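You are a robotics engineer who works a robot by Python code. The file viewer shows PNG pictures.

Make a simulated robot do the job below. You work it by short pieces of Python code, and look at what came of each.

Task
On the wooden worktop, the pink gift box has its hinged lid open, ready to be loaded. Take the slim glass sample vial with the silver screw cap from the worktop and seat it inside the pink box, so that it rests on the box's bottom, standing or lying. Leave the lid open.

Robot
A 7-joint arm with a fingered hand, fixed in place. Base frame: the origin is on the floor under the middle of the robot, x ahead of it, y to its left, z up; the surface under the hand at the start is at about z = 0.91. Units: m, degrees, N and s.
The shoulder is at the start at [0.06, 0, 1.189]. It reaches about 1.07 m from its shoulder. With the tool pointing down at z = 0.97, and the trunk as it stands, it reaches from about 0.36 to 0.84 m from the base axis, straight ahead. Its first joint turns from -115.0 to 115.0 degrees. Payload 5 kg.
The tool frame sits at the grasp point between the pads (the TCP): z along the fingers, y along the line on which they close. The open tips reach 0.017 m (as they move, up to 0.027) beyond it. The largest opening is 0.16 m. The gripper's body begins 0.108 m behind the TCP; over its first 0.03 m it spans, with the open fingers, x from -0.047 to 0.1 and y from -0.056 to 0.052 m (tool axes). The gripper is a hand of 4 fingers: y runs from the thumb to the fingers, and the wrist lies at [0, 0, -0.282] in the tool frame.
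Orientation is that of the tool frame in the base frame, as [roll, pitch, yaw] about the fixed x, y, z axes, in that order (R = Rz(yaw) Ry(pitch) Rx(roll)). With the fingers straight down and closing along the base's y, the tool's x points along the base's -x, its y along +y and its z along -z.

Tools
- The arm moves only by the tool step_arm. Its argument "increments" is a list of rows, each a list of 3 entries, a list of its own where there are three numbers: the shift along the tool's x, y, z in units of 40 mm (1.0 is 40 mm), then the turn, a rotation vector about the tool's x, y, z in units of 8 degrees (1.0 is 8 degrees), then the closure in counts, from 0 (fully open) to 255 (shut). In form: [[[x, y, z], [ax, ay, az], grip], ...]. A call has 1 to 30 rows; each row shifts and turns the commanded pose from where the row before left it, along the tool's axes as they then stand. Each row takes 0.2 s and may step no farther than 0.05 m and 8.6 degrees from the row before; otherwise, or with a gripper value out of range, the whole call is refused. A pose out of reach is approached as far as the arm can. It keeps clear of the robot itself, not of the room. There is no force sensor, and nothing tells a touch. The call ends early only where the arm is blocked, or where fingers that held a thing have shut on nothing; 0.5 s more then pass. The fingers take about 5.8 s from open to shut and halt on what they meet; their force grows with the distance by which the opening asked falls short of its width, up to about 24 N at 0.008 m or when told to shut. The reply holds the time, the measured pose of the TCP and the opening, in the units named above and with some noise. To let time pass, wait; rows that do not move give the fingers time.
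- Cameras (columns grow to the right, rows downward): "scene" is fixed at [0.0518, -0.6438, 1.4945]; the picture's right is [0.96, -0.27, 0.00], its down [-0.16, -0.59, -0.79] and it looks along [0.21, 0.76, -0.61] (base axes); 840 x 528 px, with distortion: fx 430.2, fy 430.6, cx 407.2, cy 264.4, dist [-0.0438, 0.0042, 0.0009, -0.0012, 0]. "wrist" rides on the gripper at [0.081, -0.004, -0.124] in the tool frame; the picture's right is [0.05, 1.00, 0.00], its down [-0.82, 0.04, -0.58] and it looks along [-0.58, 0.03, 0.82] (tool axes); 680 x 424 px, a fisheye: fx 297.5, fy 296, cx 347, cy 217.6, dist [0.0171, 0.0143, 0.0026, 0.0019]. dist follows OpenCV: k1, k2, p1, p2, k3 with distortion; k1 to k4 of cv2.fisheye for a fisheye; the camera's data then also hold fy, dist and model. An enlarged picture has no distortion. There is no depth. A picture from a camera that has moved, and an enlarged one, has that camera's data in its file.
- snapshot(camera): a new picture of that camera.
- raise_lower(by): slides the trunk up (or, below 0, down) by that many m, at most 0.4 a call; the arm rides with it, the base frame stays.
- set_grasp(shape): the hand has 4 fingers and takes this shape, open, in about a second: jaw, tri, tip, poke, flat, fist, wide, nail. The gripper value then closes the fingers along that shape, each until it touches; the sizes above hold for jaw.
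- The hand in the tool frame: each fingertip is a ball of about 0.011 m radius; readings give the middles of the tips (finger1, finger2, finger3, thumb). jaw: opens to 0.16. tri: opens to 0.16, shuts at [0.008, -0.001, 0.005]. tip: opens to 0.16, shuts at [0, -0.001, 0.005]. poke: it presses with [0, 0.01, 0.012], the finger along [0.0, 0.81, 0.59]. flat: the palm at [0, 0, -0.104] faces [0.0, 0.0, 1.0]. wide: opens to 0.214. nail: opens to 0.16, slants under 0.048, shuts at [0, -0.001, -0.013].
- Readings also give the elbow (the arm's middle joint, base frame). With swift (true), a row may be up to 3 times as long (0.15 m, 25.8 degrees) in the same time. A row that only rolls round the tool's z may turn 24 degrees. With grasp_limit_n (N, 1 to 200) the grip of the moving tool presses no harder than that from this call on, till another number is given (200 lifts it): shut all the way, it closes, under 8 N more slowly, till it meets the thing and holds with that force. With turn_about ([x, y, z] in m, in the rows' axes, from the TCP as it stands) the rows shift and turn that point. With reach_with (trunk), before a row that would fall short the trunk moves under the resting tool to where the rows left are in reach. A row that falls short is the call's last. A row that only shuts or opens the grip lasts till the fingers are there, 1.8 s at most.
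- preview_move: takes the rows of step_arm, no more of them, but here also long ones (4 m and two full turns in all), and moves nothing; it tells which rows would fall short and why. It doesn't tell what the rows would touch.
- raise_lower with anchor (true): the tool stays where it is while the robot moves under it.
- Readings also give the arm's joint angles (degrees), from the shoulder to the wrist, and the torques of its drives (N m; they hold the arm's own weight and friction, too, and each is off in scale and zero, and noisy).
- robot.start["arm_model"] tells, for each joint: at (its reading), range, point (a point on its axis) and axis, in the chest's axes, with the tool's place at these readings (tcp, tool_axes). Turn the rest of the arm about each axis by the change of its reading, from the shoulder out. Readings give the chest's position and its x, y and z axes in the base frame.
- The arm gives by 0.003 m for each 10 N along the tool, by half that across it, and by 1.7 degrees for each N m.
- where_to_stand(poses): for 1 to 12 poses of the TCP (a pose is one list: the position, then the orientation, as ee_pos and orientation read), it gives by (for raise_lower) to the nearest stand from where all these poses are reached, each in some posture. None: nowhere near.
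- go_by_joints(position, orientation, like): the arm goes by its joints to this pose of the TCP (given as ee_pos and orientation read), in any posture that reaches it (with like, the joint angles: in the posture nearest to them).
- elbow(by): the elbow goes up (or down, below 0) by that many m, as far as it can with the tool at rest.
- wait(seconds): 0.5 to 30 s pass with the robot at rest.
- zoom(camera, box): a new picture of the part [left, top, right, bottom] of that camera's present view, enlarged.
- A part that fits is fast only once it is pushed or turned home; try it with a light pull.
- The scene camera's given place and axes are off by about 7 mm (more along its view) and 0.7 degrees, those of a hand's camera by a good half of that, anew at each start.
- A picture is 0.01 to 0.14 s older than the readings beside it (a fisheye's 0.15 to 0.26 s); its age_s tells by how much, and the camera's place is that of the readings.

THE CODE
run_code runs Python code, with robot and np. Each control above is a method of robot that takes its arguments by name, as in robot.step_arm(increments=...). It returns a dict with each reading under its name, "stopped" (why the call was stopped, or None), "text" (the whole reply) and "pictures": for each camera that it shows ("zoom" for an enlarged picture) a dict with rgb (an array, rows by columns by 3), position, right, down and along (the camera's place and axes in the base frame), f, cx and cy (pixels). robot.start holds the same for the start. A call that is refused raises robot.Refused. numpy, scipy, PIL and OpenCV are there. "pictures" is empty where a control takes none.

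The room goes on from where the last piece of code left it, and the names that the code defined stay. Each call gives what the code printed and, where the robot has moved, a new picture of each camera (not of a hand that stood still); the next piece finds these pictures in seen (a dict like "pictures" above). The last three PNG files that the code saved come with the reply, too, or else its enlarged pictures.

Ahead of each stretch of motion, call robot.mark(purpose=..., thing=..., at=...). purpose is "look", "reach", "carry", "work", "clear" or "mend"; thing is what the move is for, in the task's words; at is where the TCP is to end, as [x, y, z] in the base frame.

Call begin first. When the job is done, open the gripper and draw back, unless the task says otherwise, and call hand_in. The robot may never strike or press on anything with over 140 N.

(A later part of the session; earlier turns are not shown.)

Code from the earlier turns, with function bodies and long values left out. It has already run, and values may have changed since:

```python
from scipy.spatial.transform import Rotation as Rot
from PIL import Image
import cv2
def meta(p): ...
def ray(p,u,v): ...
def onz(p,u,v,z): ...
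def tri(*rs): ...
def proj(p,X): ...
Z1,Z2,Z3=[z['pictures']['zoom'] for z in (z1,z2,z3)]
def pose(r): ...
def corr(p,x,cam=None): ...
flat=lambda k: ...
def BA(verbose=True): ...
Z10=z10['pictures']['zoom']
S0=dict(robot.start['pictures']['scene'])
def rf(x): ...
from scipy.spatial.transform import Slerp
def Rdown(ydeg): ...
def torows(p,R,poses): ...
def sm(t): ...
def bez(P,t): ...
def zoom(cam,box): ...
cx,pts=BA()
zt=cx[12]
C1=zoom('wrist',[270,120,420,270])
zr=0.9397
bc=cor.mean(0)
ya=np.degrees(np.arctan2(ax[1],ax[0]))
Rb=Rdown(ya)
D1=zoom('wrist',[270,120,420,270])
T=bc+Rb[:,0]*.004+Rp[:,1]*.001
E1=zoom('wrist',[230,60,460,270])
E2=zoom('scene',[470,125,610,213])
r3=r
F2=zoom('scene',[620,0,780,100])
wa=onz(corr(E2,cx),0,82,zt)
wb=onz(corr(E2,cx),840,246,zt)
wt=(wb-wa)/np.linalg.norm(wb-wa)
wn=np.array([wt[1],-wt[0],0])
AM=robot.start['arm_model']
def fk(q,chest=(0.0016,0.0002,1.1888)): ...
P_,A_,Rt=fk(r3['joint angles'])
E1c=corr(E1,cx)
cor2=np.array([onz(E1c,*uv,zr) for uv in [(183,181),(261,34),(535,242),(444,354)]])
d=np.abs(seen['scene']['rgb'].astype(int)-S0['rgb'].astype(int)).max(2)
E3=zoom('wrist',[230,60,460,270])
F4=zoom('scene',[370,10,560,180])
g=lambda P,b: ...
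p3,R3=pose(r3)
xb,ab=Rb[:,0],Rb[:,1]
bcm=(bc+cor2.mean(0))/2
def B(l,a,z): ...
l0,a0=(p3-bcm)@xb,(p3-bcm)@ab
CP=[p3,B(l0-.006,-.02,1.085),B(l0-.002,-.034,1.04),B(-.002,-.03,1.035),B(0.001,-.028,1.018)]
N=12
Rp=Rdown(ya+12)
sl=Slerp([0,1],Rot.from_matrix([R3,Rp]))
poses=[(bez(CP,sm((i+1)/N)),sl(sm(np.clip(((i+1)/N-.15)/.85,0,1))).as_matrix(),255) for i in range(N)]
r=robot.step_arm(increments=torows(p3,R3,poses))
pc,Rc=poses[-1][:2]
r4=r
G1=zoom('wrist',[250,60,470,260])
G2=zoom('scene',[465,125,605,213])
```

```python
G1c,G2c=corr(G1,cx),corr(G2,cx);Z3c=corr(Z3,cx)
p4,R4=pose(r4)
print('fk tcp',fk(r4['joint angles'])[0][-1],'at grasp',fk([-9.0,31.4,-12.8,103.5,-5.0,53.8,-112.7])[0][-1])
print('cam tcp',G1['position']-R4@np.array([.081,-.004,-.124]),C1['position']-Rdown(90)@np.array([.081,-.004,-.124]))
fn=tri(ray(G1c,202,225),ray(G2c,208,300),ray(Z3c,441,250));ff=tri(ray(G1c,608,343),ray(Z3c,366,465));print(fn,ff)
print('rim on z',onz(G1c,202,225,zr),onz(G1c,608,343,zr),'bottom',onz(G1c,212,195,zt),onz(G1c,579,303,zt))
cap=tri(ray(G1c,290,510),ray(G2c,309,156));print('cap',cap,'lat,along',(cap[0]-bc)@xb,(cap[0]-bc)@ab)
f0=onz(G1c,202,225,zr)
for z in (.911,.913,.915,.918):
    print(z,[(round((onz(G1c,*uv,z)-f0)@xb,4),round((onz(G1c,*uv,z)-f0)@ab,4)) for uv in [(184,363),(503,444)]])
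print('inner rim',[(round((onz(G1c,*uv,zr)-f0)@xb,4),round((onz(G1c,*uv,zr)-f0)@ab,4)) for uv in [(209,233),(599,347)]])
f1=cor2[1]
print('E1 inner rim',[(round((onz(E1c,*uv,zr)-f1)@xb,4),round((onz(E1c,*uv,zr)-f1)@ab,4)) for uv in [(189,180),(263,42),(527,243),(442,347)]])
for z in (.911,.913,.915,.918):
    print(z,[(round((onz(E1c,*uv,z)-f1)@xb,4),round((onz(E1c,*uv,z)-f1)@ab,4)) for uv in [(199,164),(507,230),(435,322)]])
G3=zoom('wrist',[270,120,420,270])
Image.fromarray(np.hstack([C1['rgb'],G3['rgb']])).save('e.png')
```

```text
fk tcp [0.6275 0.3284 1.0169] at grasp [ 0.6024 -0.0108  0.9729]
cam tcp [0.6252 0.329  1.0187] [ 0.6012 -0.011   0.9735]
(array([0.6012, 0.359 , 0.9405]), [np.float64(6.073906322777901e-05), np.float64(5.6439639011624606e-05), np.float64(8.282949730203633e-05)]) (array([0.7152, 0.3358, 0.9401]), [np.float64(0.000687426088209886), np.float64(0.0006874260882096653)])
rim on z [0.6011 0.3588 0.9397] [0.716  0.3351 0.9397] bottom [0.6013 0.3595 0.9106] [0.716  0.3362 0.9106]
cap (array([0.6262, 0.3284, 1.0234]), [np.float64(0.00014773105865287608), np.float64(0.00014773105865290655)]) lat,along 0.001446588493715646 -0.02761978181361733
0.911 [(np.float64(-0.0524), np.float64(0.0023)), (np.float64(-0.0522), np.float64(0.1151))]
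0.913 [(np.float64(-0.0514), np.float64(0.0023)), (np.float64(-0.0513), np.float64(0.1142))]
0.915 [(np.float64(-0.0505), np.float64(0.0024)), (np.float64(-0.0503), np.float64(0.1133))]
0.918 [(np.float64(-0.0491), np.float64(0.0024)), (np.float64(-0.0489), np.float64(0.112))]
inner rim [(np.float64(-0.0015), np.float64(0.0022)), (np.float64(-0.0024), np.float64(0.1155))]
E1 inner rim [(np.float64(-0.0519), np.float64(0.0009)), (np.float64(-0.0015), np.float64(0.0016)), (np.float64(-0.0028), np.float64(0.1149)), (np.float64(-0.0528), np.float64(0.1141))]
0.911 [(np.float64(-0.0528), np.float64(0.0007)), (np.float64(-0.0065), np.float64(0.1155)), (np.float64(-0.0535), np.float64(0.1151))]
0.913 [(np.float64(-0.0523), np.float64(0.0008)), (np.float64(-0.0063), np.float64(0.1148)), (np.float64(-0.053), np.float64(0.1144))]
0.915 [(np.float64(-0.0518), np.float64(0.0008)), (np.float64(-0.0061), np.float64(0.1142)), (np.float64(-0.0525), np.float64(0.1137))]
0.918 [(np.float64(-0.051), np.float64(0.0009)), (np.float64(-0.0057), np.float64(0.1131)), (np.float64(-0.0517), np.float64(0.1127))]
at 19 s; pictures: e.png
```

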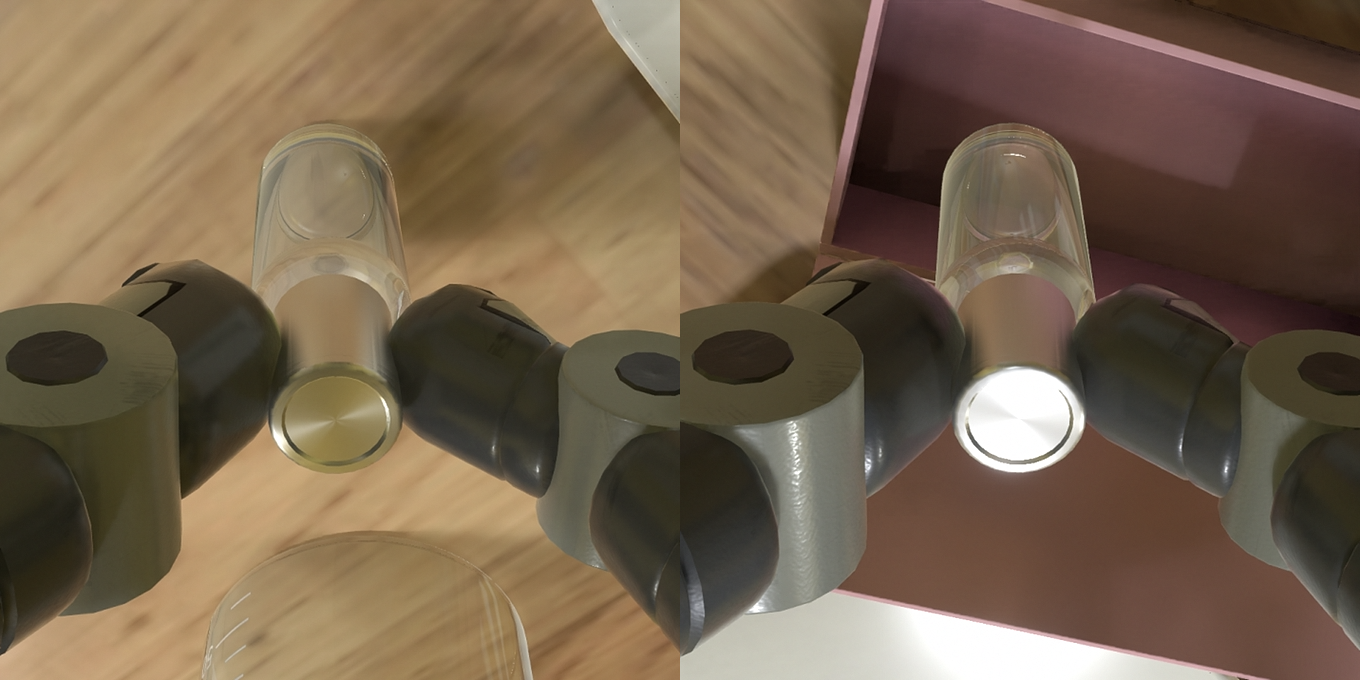

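```python
robot.mark(purpose="carry",thing="glass sample vial with the silver screw cap",at=[.6264,.3288,.9745])
poses=[(pc-[0,0,h],Rc,255) for h in (.003,.010,.019,.027,.033,.0375,.0405,.042,.043)]
r=robot.step_arm(increments=torows(pc,Rc,poses));print(r['text']);pc,Rc=poses[-1][:2]
r5=r
H1=zoom('wrist',[270,120,420,270]);H2=zoom('scene',[465,125,605,213])
print(fk(r['joint angles'])[0][-1])
```

```text
time: 21.0
ee_pos: [0.6261, 0.3281, 0.9752]
orientation: [180.0, 0.0, 90.5]
width: 0.0123
shape: tip
fingertips: [[0.0304, 0.0959, 0.0041], [0.0001, 0.0159, 0.0057], [-0.0306, 0.096, 0.0039], [-0.0004, -0.0187, 0.0045]]
joint angles: [-45.5, 47.6, -25.0, 77.3, 1.9, 70.2, -2.9]
joint torques: [-0.12, -30.32, -3.68, -12.6, 0.06, -0.29, 0.05]
elbow: [0.2902, 0.2088, 1.424]
joints allow a turn about the tool's z of: [240.0, -200.0]
trunk travel left (down, up): [-0.798, 0.192]
chest position: [0.0015, 0.0004, 1.1886]
chest axes: [[1.0, 0.0, 0.0001], [0.0, 1.0, -0.0002], [-0.0001, 0.0002, 1.0]]
[0.6287 0.3278 0.9751]
at 21 s; pictures: scene, wrist, 053_zoom.png, 054_zoom.png
```

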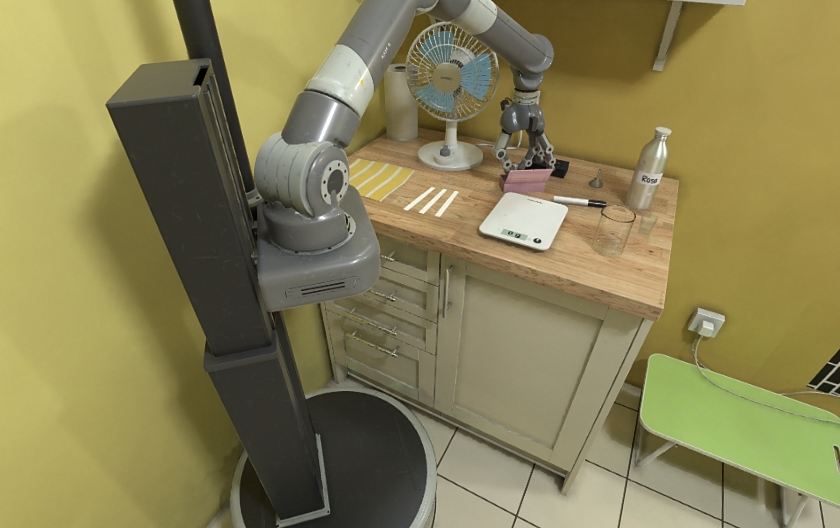

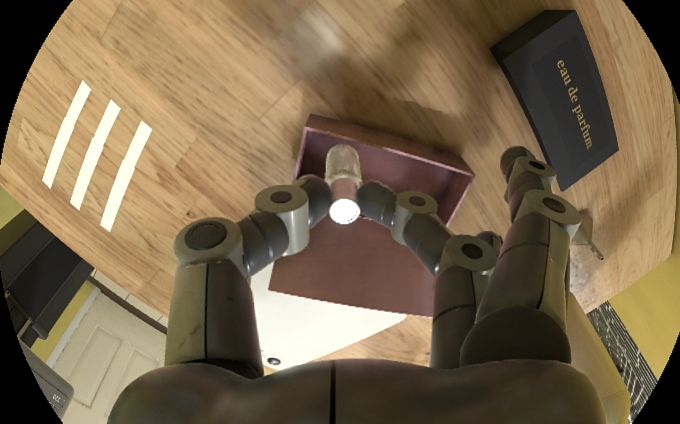

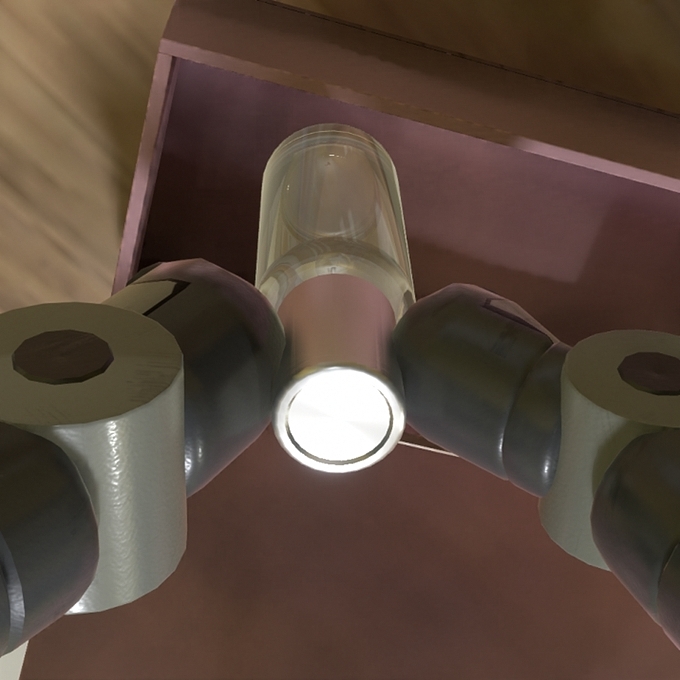

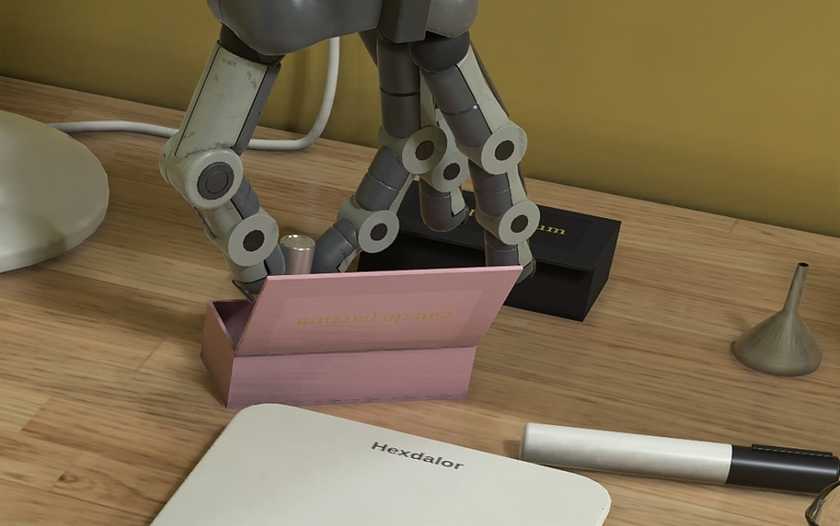

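```python
H1c,H2c=corr(H1,cx),corr(H2,cx)
cap=tri(ray(H1c,340,418),ray(H2c,297.5,241.5));print(cap,cap[0][2]-(0.9787-zt))
def sh(P,Q,b):
    a=g(P,b);c=g(Q,b);w=cv2.createHanningWindow(a.shape[::-1],cv2.CV_32F);return cv2.phaseCorrelate(a,c,w)
print(sh(G3,H1,(260,350,420,490)),sh(G3,H1,(0,290,200,430)),sh(G3,H1,(550,320,680,440)))
print(sh(C1,D1,(260,350,420,490)),sh(C1,D1,(0,290,200,430)),sh(C1,D1,(550,320,680,440)))
```

```text
(array([0.6275, 0.3286, 0.9811]), [np.float64(0.000451437282892274), np.float64(0.00045143728289206503)]) 0.9130519710885607
((0.026554990989694716, 0.06934752747412176), 0.9377006421486537) ((0.07052309597361273, 0.07119911125937506), 0.9192705453766716) ((0.41039577532747273, -0.010586488621179058), 0.903778625064426)
((3.0628096119225603, -1.1167830144322153), 0.9392834640211529) ((5.408740249286254, -1.0464405240185073), 0.8574598807758755) ((2.9320771457666837, -0.10836629755535654), 0.9234534511448425)
at 21 s; pictures: none, as the robot has not moved
```

```python
poses=[(pc-[0,0,h],Rc,255) for h in (.0007,.0013)]
r=robot.step_arm(increments=torows(pc,Rc,poses));print(r['text']);pc,Rc=poses[-1][:2]
I1=zoom('wrist',[270,120,420,270]);I2=zoom('scene',[465,125,605,213])
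print(fk(r['joint angles'])[0][-1])
print(sh(H1,I1,(260,350,420,490)),sh(H1,I1,(0,290,200,430)),sh(H1,I1,(550,320,680,440)),'box',sh(H1,I1,(110,0,270,130)),'foot',sh(H1,I1,(260,110,410,220)))
print(sh(H2,I2,(275,225,320,265)),sh(H2,I2,(200,0,500,100)))
```

```text
time: 21.7
ee_pos: [0.6259, 0.3278, 0.9747]
orientation: [180.0, -0.1, 90.5]
width: 0.0122
shape: tip
fingertips: [[0.0304, 0.0959, 0.0041], [0.0001, 0.0159, 0.0057], [-0.0306, 0.096, 0.0039], [-0.0004, -0.0187, 0.0045]]
joint angles: [-45.5, 47.6, -25.0, 77.4, 2.0, 70.0, -2.9]
joint torques: [0.19, -29.13, -3.7, -11.88, -0.06, -0.29, -0.06]
elbow: [0.2902, 0.2088, 1.424]
joints allow a turn about the tool's z of: [240.0, -200.0]
trunk travel left (down, up): [-0.798, 0.192]
chest position: [0.0014, 0.0003, 1.1886]
chest axes: [[1.0, 0.0, 0.0001], [0.0, 1.0, -0.0001], [-0.0001, 0.0001, 1.0]]
[0.6288 0.3276 0.9745]
((-1.1140575546326659, 1.7646651037529466), 0.9904718448718389) ((-0.011032015816056173, -0.0008795520206490437), 0.9704619389110142) ((0.017250786367711157, -0.06576107867227421), 0.9529951034357518) box ((1.9910286960692645, 1.7231394498338233), 0.7996241205709952) foot ((2.958793153528987, 0.8013755467970185), 0.9183486410776774)
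((-0.2318829573237018, 0.7089863322733443), 0.9792504602008396) ((-0.5892848963262054, 1.183008709544481), 0.921231260172526)
at 22 s; pictures: scene, wrist, 057_zoom.png, 058_zoom.png
```

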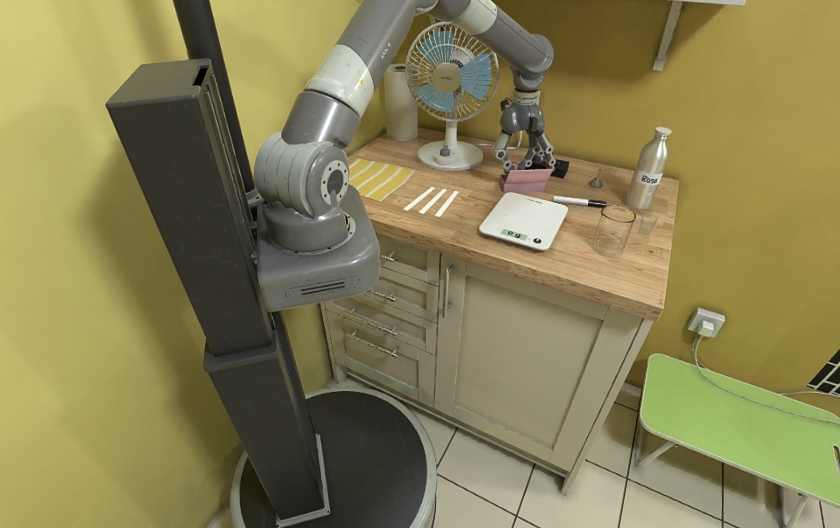

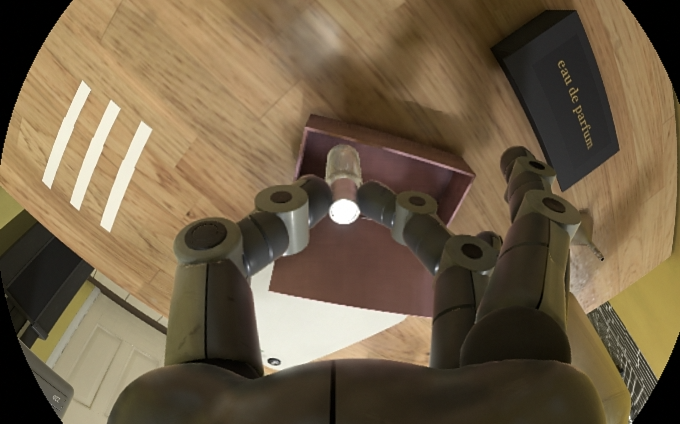

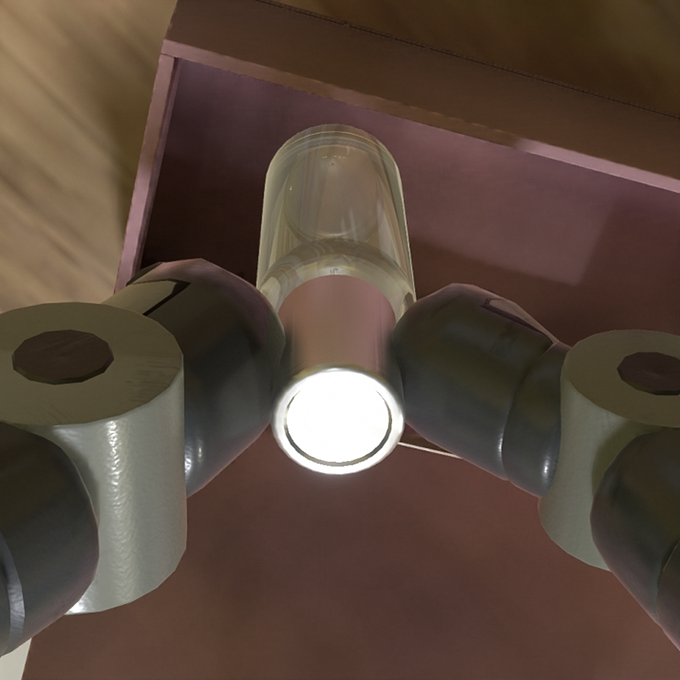

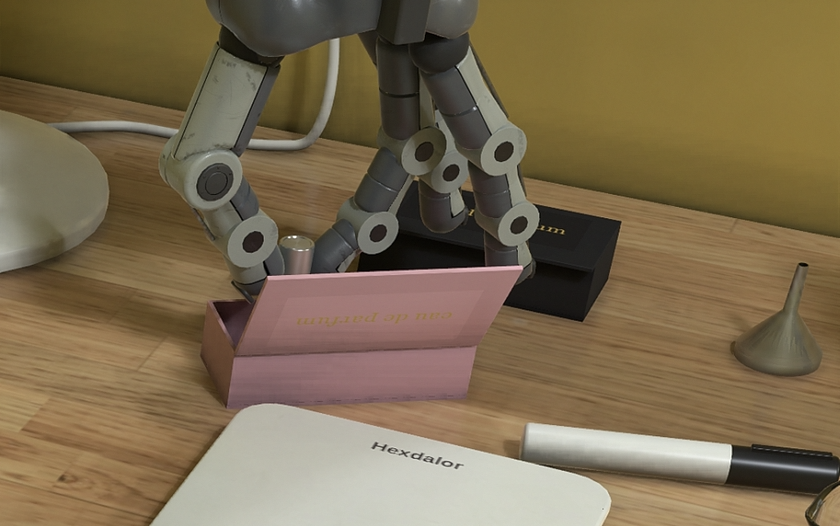

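```python
END=np.array([.52,.22,1.13])
robot.mark(purpose="clear",thing="glass sample vial with the silver screw cap",at=END.tolist())
r=robot.step_arm(increments=[[[0,0,0],[0,0,0],185]]);print(r['text'])
J1=zoom('wrist',[270,120,420,270]);J2=zoom('scene',[465,125,605,213])
```

```text
time: 23.3
ee_pos: [0.6273, 0.3278, 0.9737]
orientation: [180.0, 0.0, 90.5]
width: 0.0433
shape: tip
fingertips: [[0.0309, 0.1245, -0.0147], [0.0001, 0.034, 0.0061], [-0.0296, 0.1239, -0.0151], [-0.0006, -0.0336, 0.004]]
joint angles: [-45.5, 47.7, -25.0, 77.4, 2.0, 70.0, -2.9]
joint torques: [0.14, -30.64, -3.76, -12.83, 0.04, -0.23, -0.06]
elbow: [0.2886, 0.2087, 1.4232]
joints allow a turn about the tool's z of: [240.0, -200.0]
trunk travel left (down, up): [-0.798, 0.192]
chest position: [0.0016, 0.0004, 1.1886]
chest axes: [[1.0, 0.0, -0.0001], [0.0, 1.0, -0.0002], [0.0001, 0.0002, 1.0]]
at 23 s; pictures: scene, wrist, 061_zoom.png, 062_zoom.png
```

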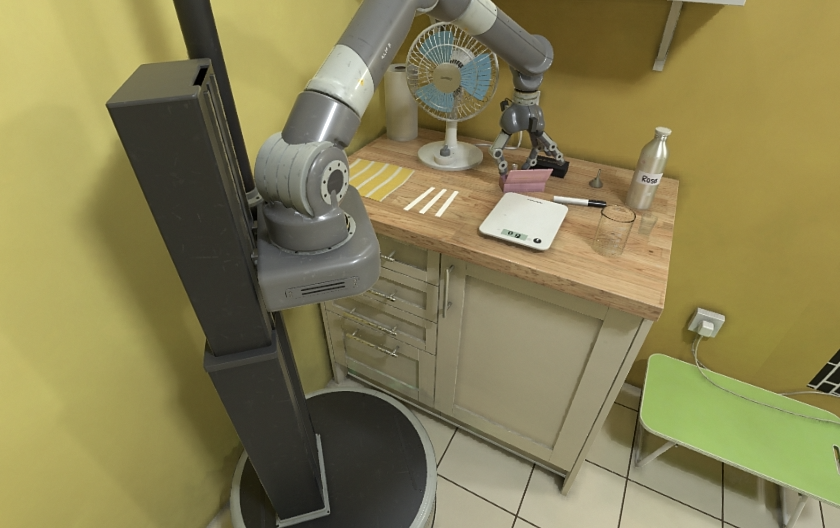

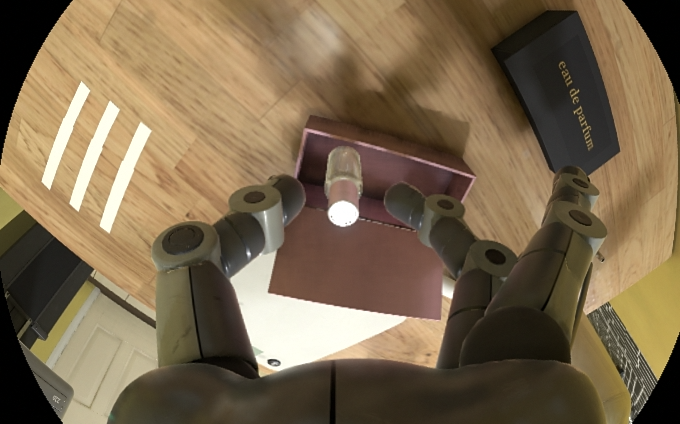

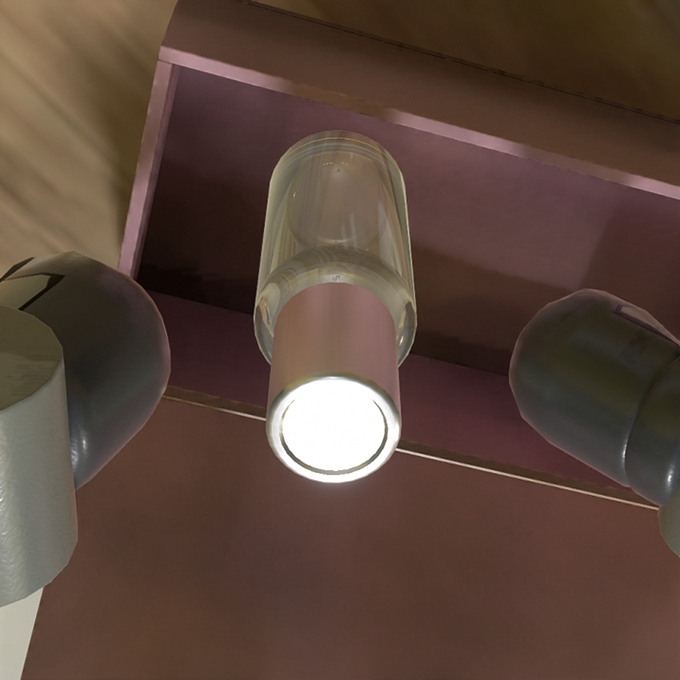

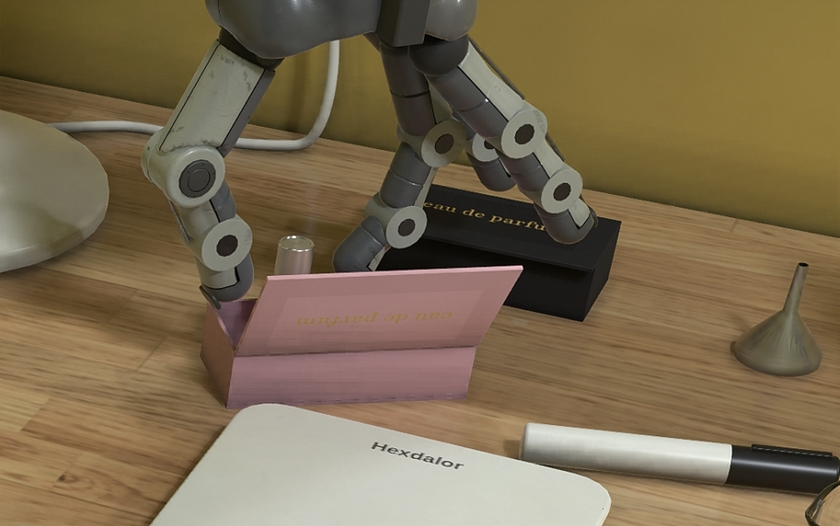

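```python
here=np.array([.6267,.3279,.9737]);END=np.array([.50,.25,1.11])
robot.mark(purpose="clear",thing="glass sample vial with the silver screw cap",at=END.tolist())
CP=[here,here+[0,0,.05],here+[0,0,.07],[.565,.28,1.065],END];N=22
path=[bez(CP,sm((i+1)/N)) for i in range(N)]
for q in path: print(q,round((q-wa)@wn,3),round(np.hypot((q-wa)@wn-.235,q[2]+.282-1.388),3))
assert min(np.hypot((q-wa)@wn-.235,q[2]+.282-1.388) for q in path)>.09
poses=[(pc+q-here,Rc,max(0,min(185,185-12*(i-5)))) for i,q in enumerate(path)]
r=robot.step_arm(increments=torows(pc,Rc,poses));print(r['text']);pc,Rc=poses[-1][:2]
K0=robot.snapshot(camera='wrist')['pictures']['wrist'];u,v=proj(corr(K0,cx,'wrist'),bc)[0];print(u,v)
K1=zoom('wrist',[int(u-70),max(0,int(v-60)),int(u+70),max(0,int(v-60))+120]);K2=zoom('scene',[465,125,605,213])
```

```text
[0.6267 0.3279 0.9749] 0.288 0.141
[0.6267 0.3279 0.9783] 0.288 0.138
[0.6267 0.3279 0.9834] 0.288 0.134
[0.6265 0.3278 0.9898] 0.288 0.128
[0.6262 0.3275 0.9972] 0.289 0.121
[0.6253 0.3269 1.005 ] 0.29 0.115
[0.6237 0.3256 1.0129] 0.292 0.109
[0.621  0.3236 1.0209] 0.295 0.104
[0.6168 0.3206 1.0287] 0.3 0.101
[0.611  0.3164 1.0363] 0.307 0.101
[0.6034 0.3111 1.0438] 0.317 0.103
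[0.594  0.3046 1.0512] 0.328 0.108
[0.5831 0.2973 1.0587] 0.341 0.116
[0.571  0.2895 1.0662] 0.355 0.126
[0.5583 0.2816 1.0738] 0.369 0.138
[0.5455 0.274  1.0813] 0.384 0.151
[0.5333 0.2671 1.0886] 0.397 0.163
[0.5224 0.2611 1.0953] 0.409 0.175
[0.5131 0.2563 1.1012] 0.419 0.184
[0.506  0.2528 1.1059] 0.427 0.192
[0.5016 0.2507 1.1089] 0.431 0.196
[0.5  0.25 1.11] 0.433 0.198
time: 28.1
ee_pos: [0.5007, 0.2509, 1.1087]
orientation: [180.0, 0.0, 90.5]
width: 0.1602
shape: tip
fingertips: [[0.0309, 0.1245, -0.0147], [-0.0001, 0.0904, 0.0061], [-0.0302, 0.1245, -0.0156], [0.0003, -0.0933, 0.0039]]
joint angles: [-55.8, 18.2, -31.3, 103.6, -9.2, 71.9, 0.1]
joint torques: [0.06, -20.0, -1.66, -12.57, 0.01, -0.21, -0.01]
elbow: [0.165, 0.1137, 1.5454]
joints allow a turn about the tool's z of: [270.0, -180.0]
trunk travel left (down, up): [-0.798, 0.192]
chest position: [0.0017, 0.0005, 1.1887]
chest axes: [[1.0, 0.0, -0.0002], [0.0, 1.0, -0.0002], [0.0002, 0.0002, 1.0]]
495.7113470322013 70.58180948572513
at 28 s; pictures: scene, wrist, 066_zoom.png, 067_zoom.png
```

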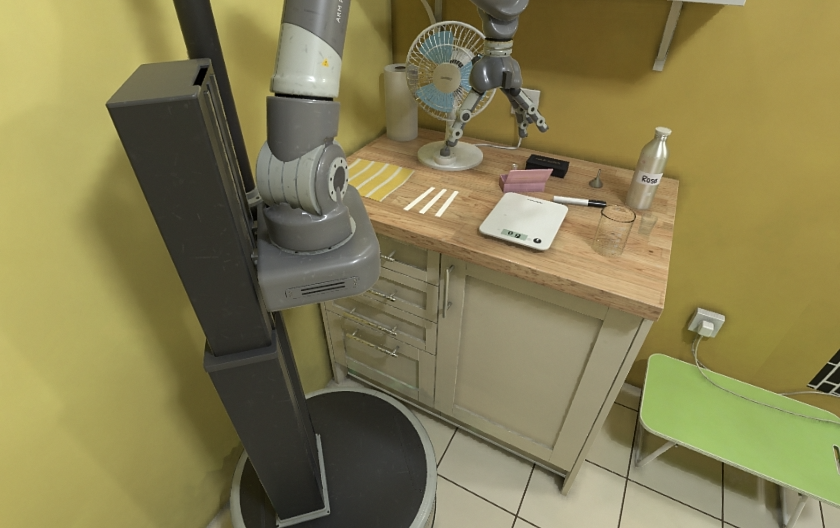

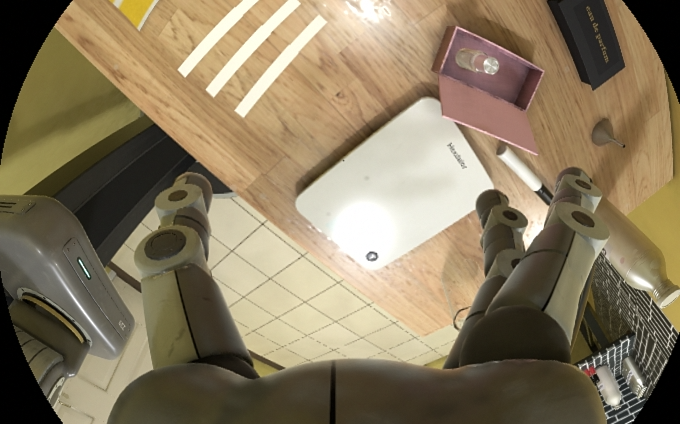

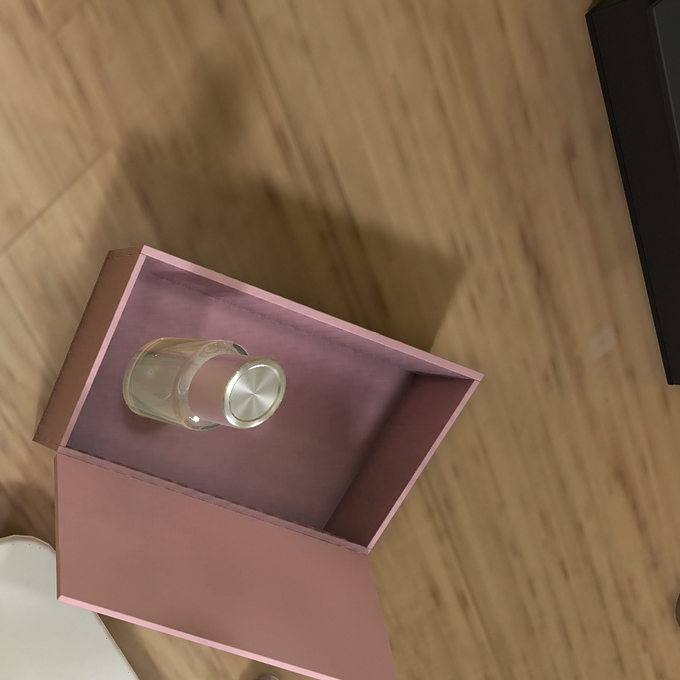

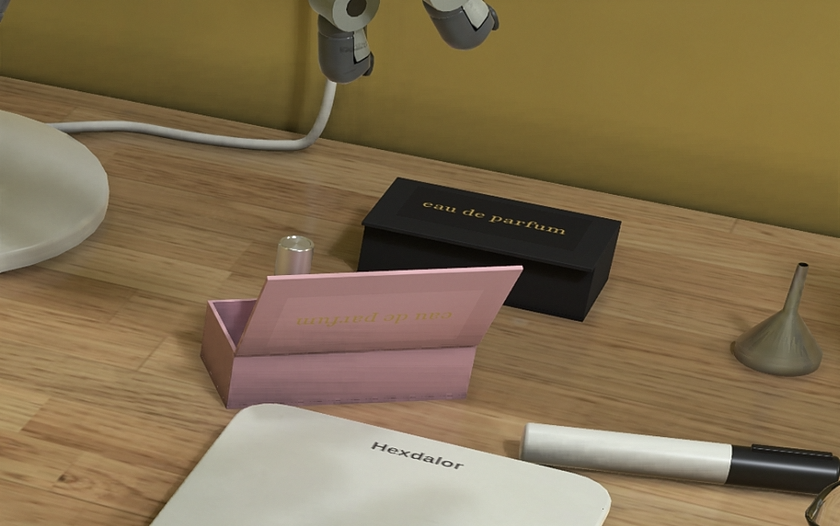

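Request:
hand_in()

```text
Handed in.
```

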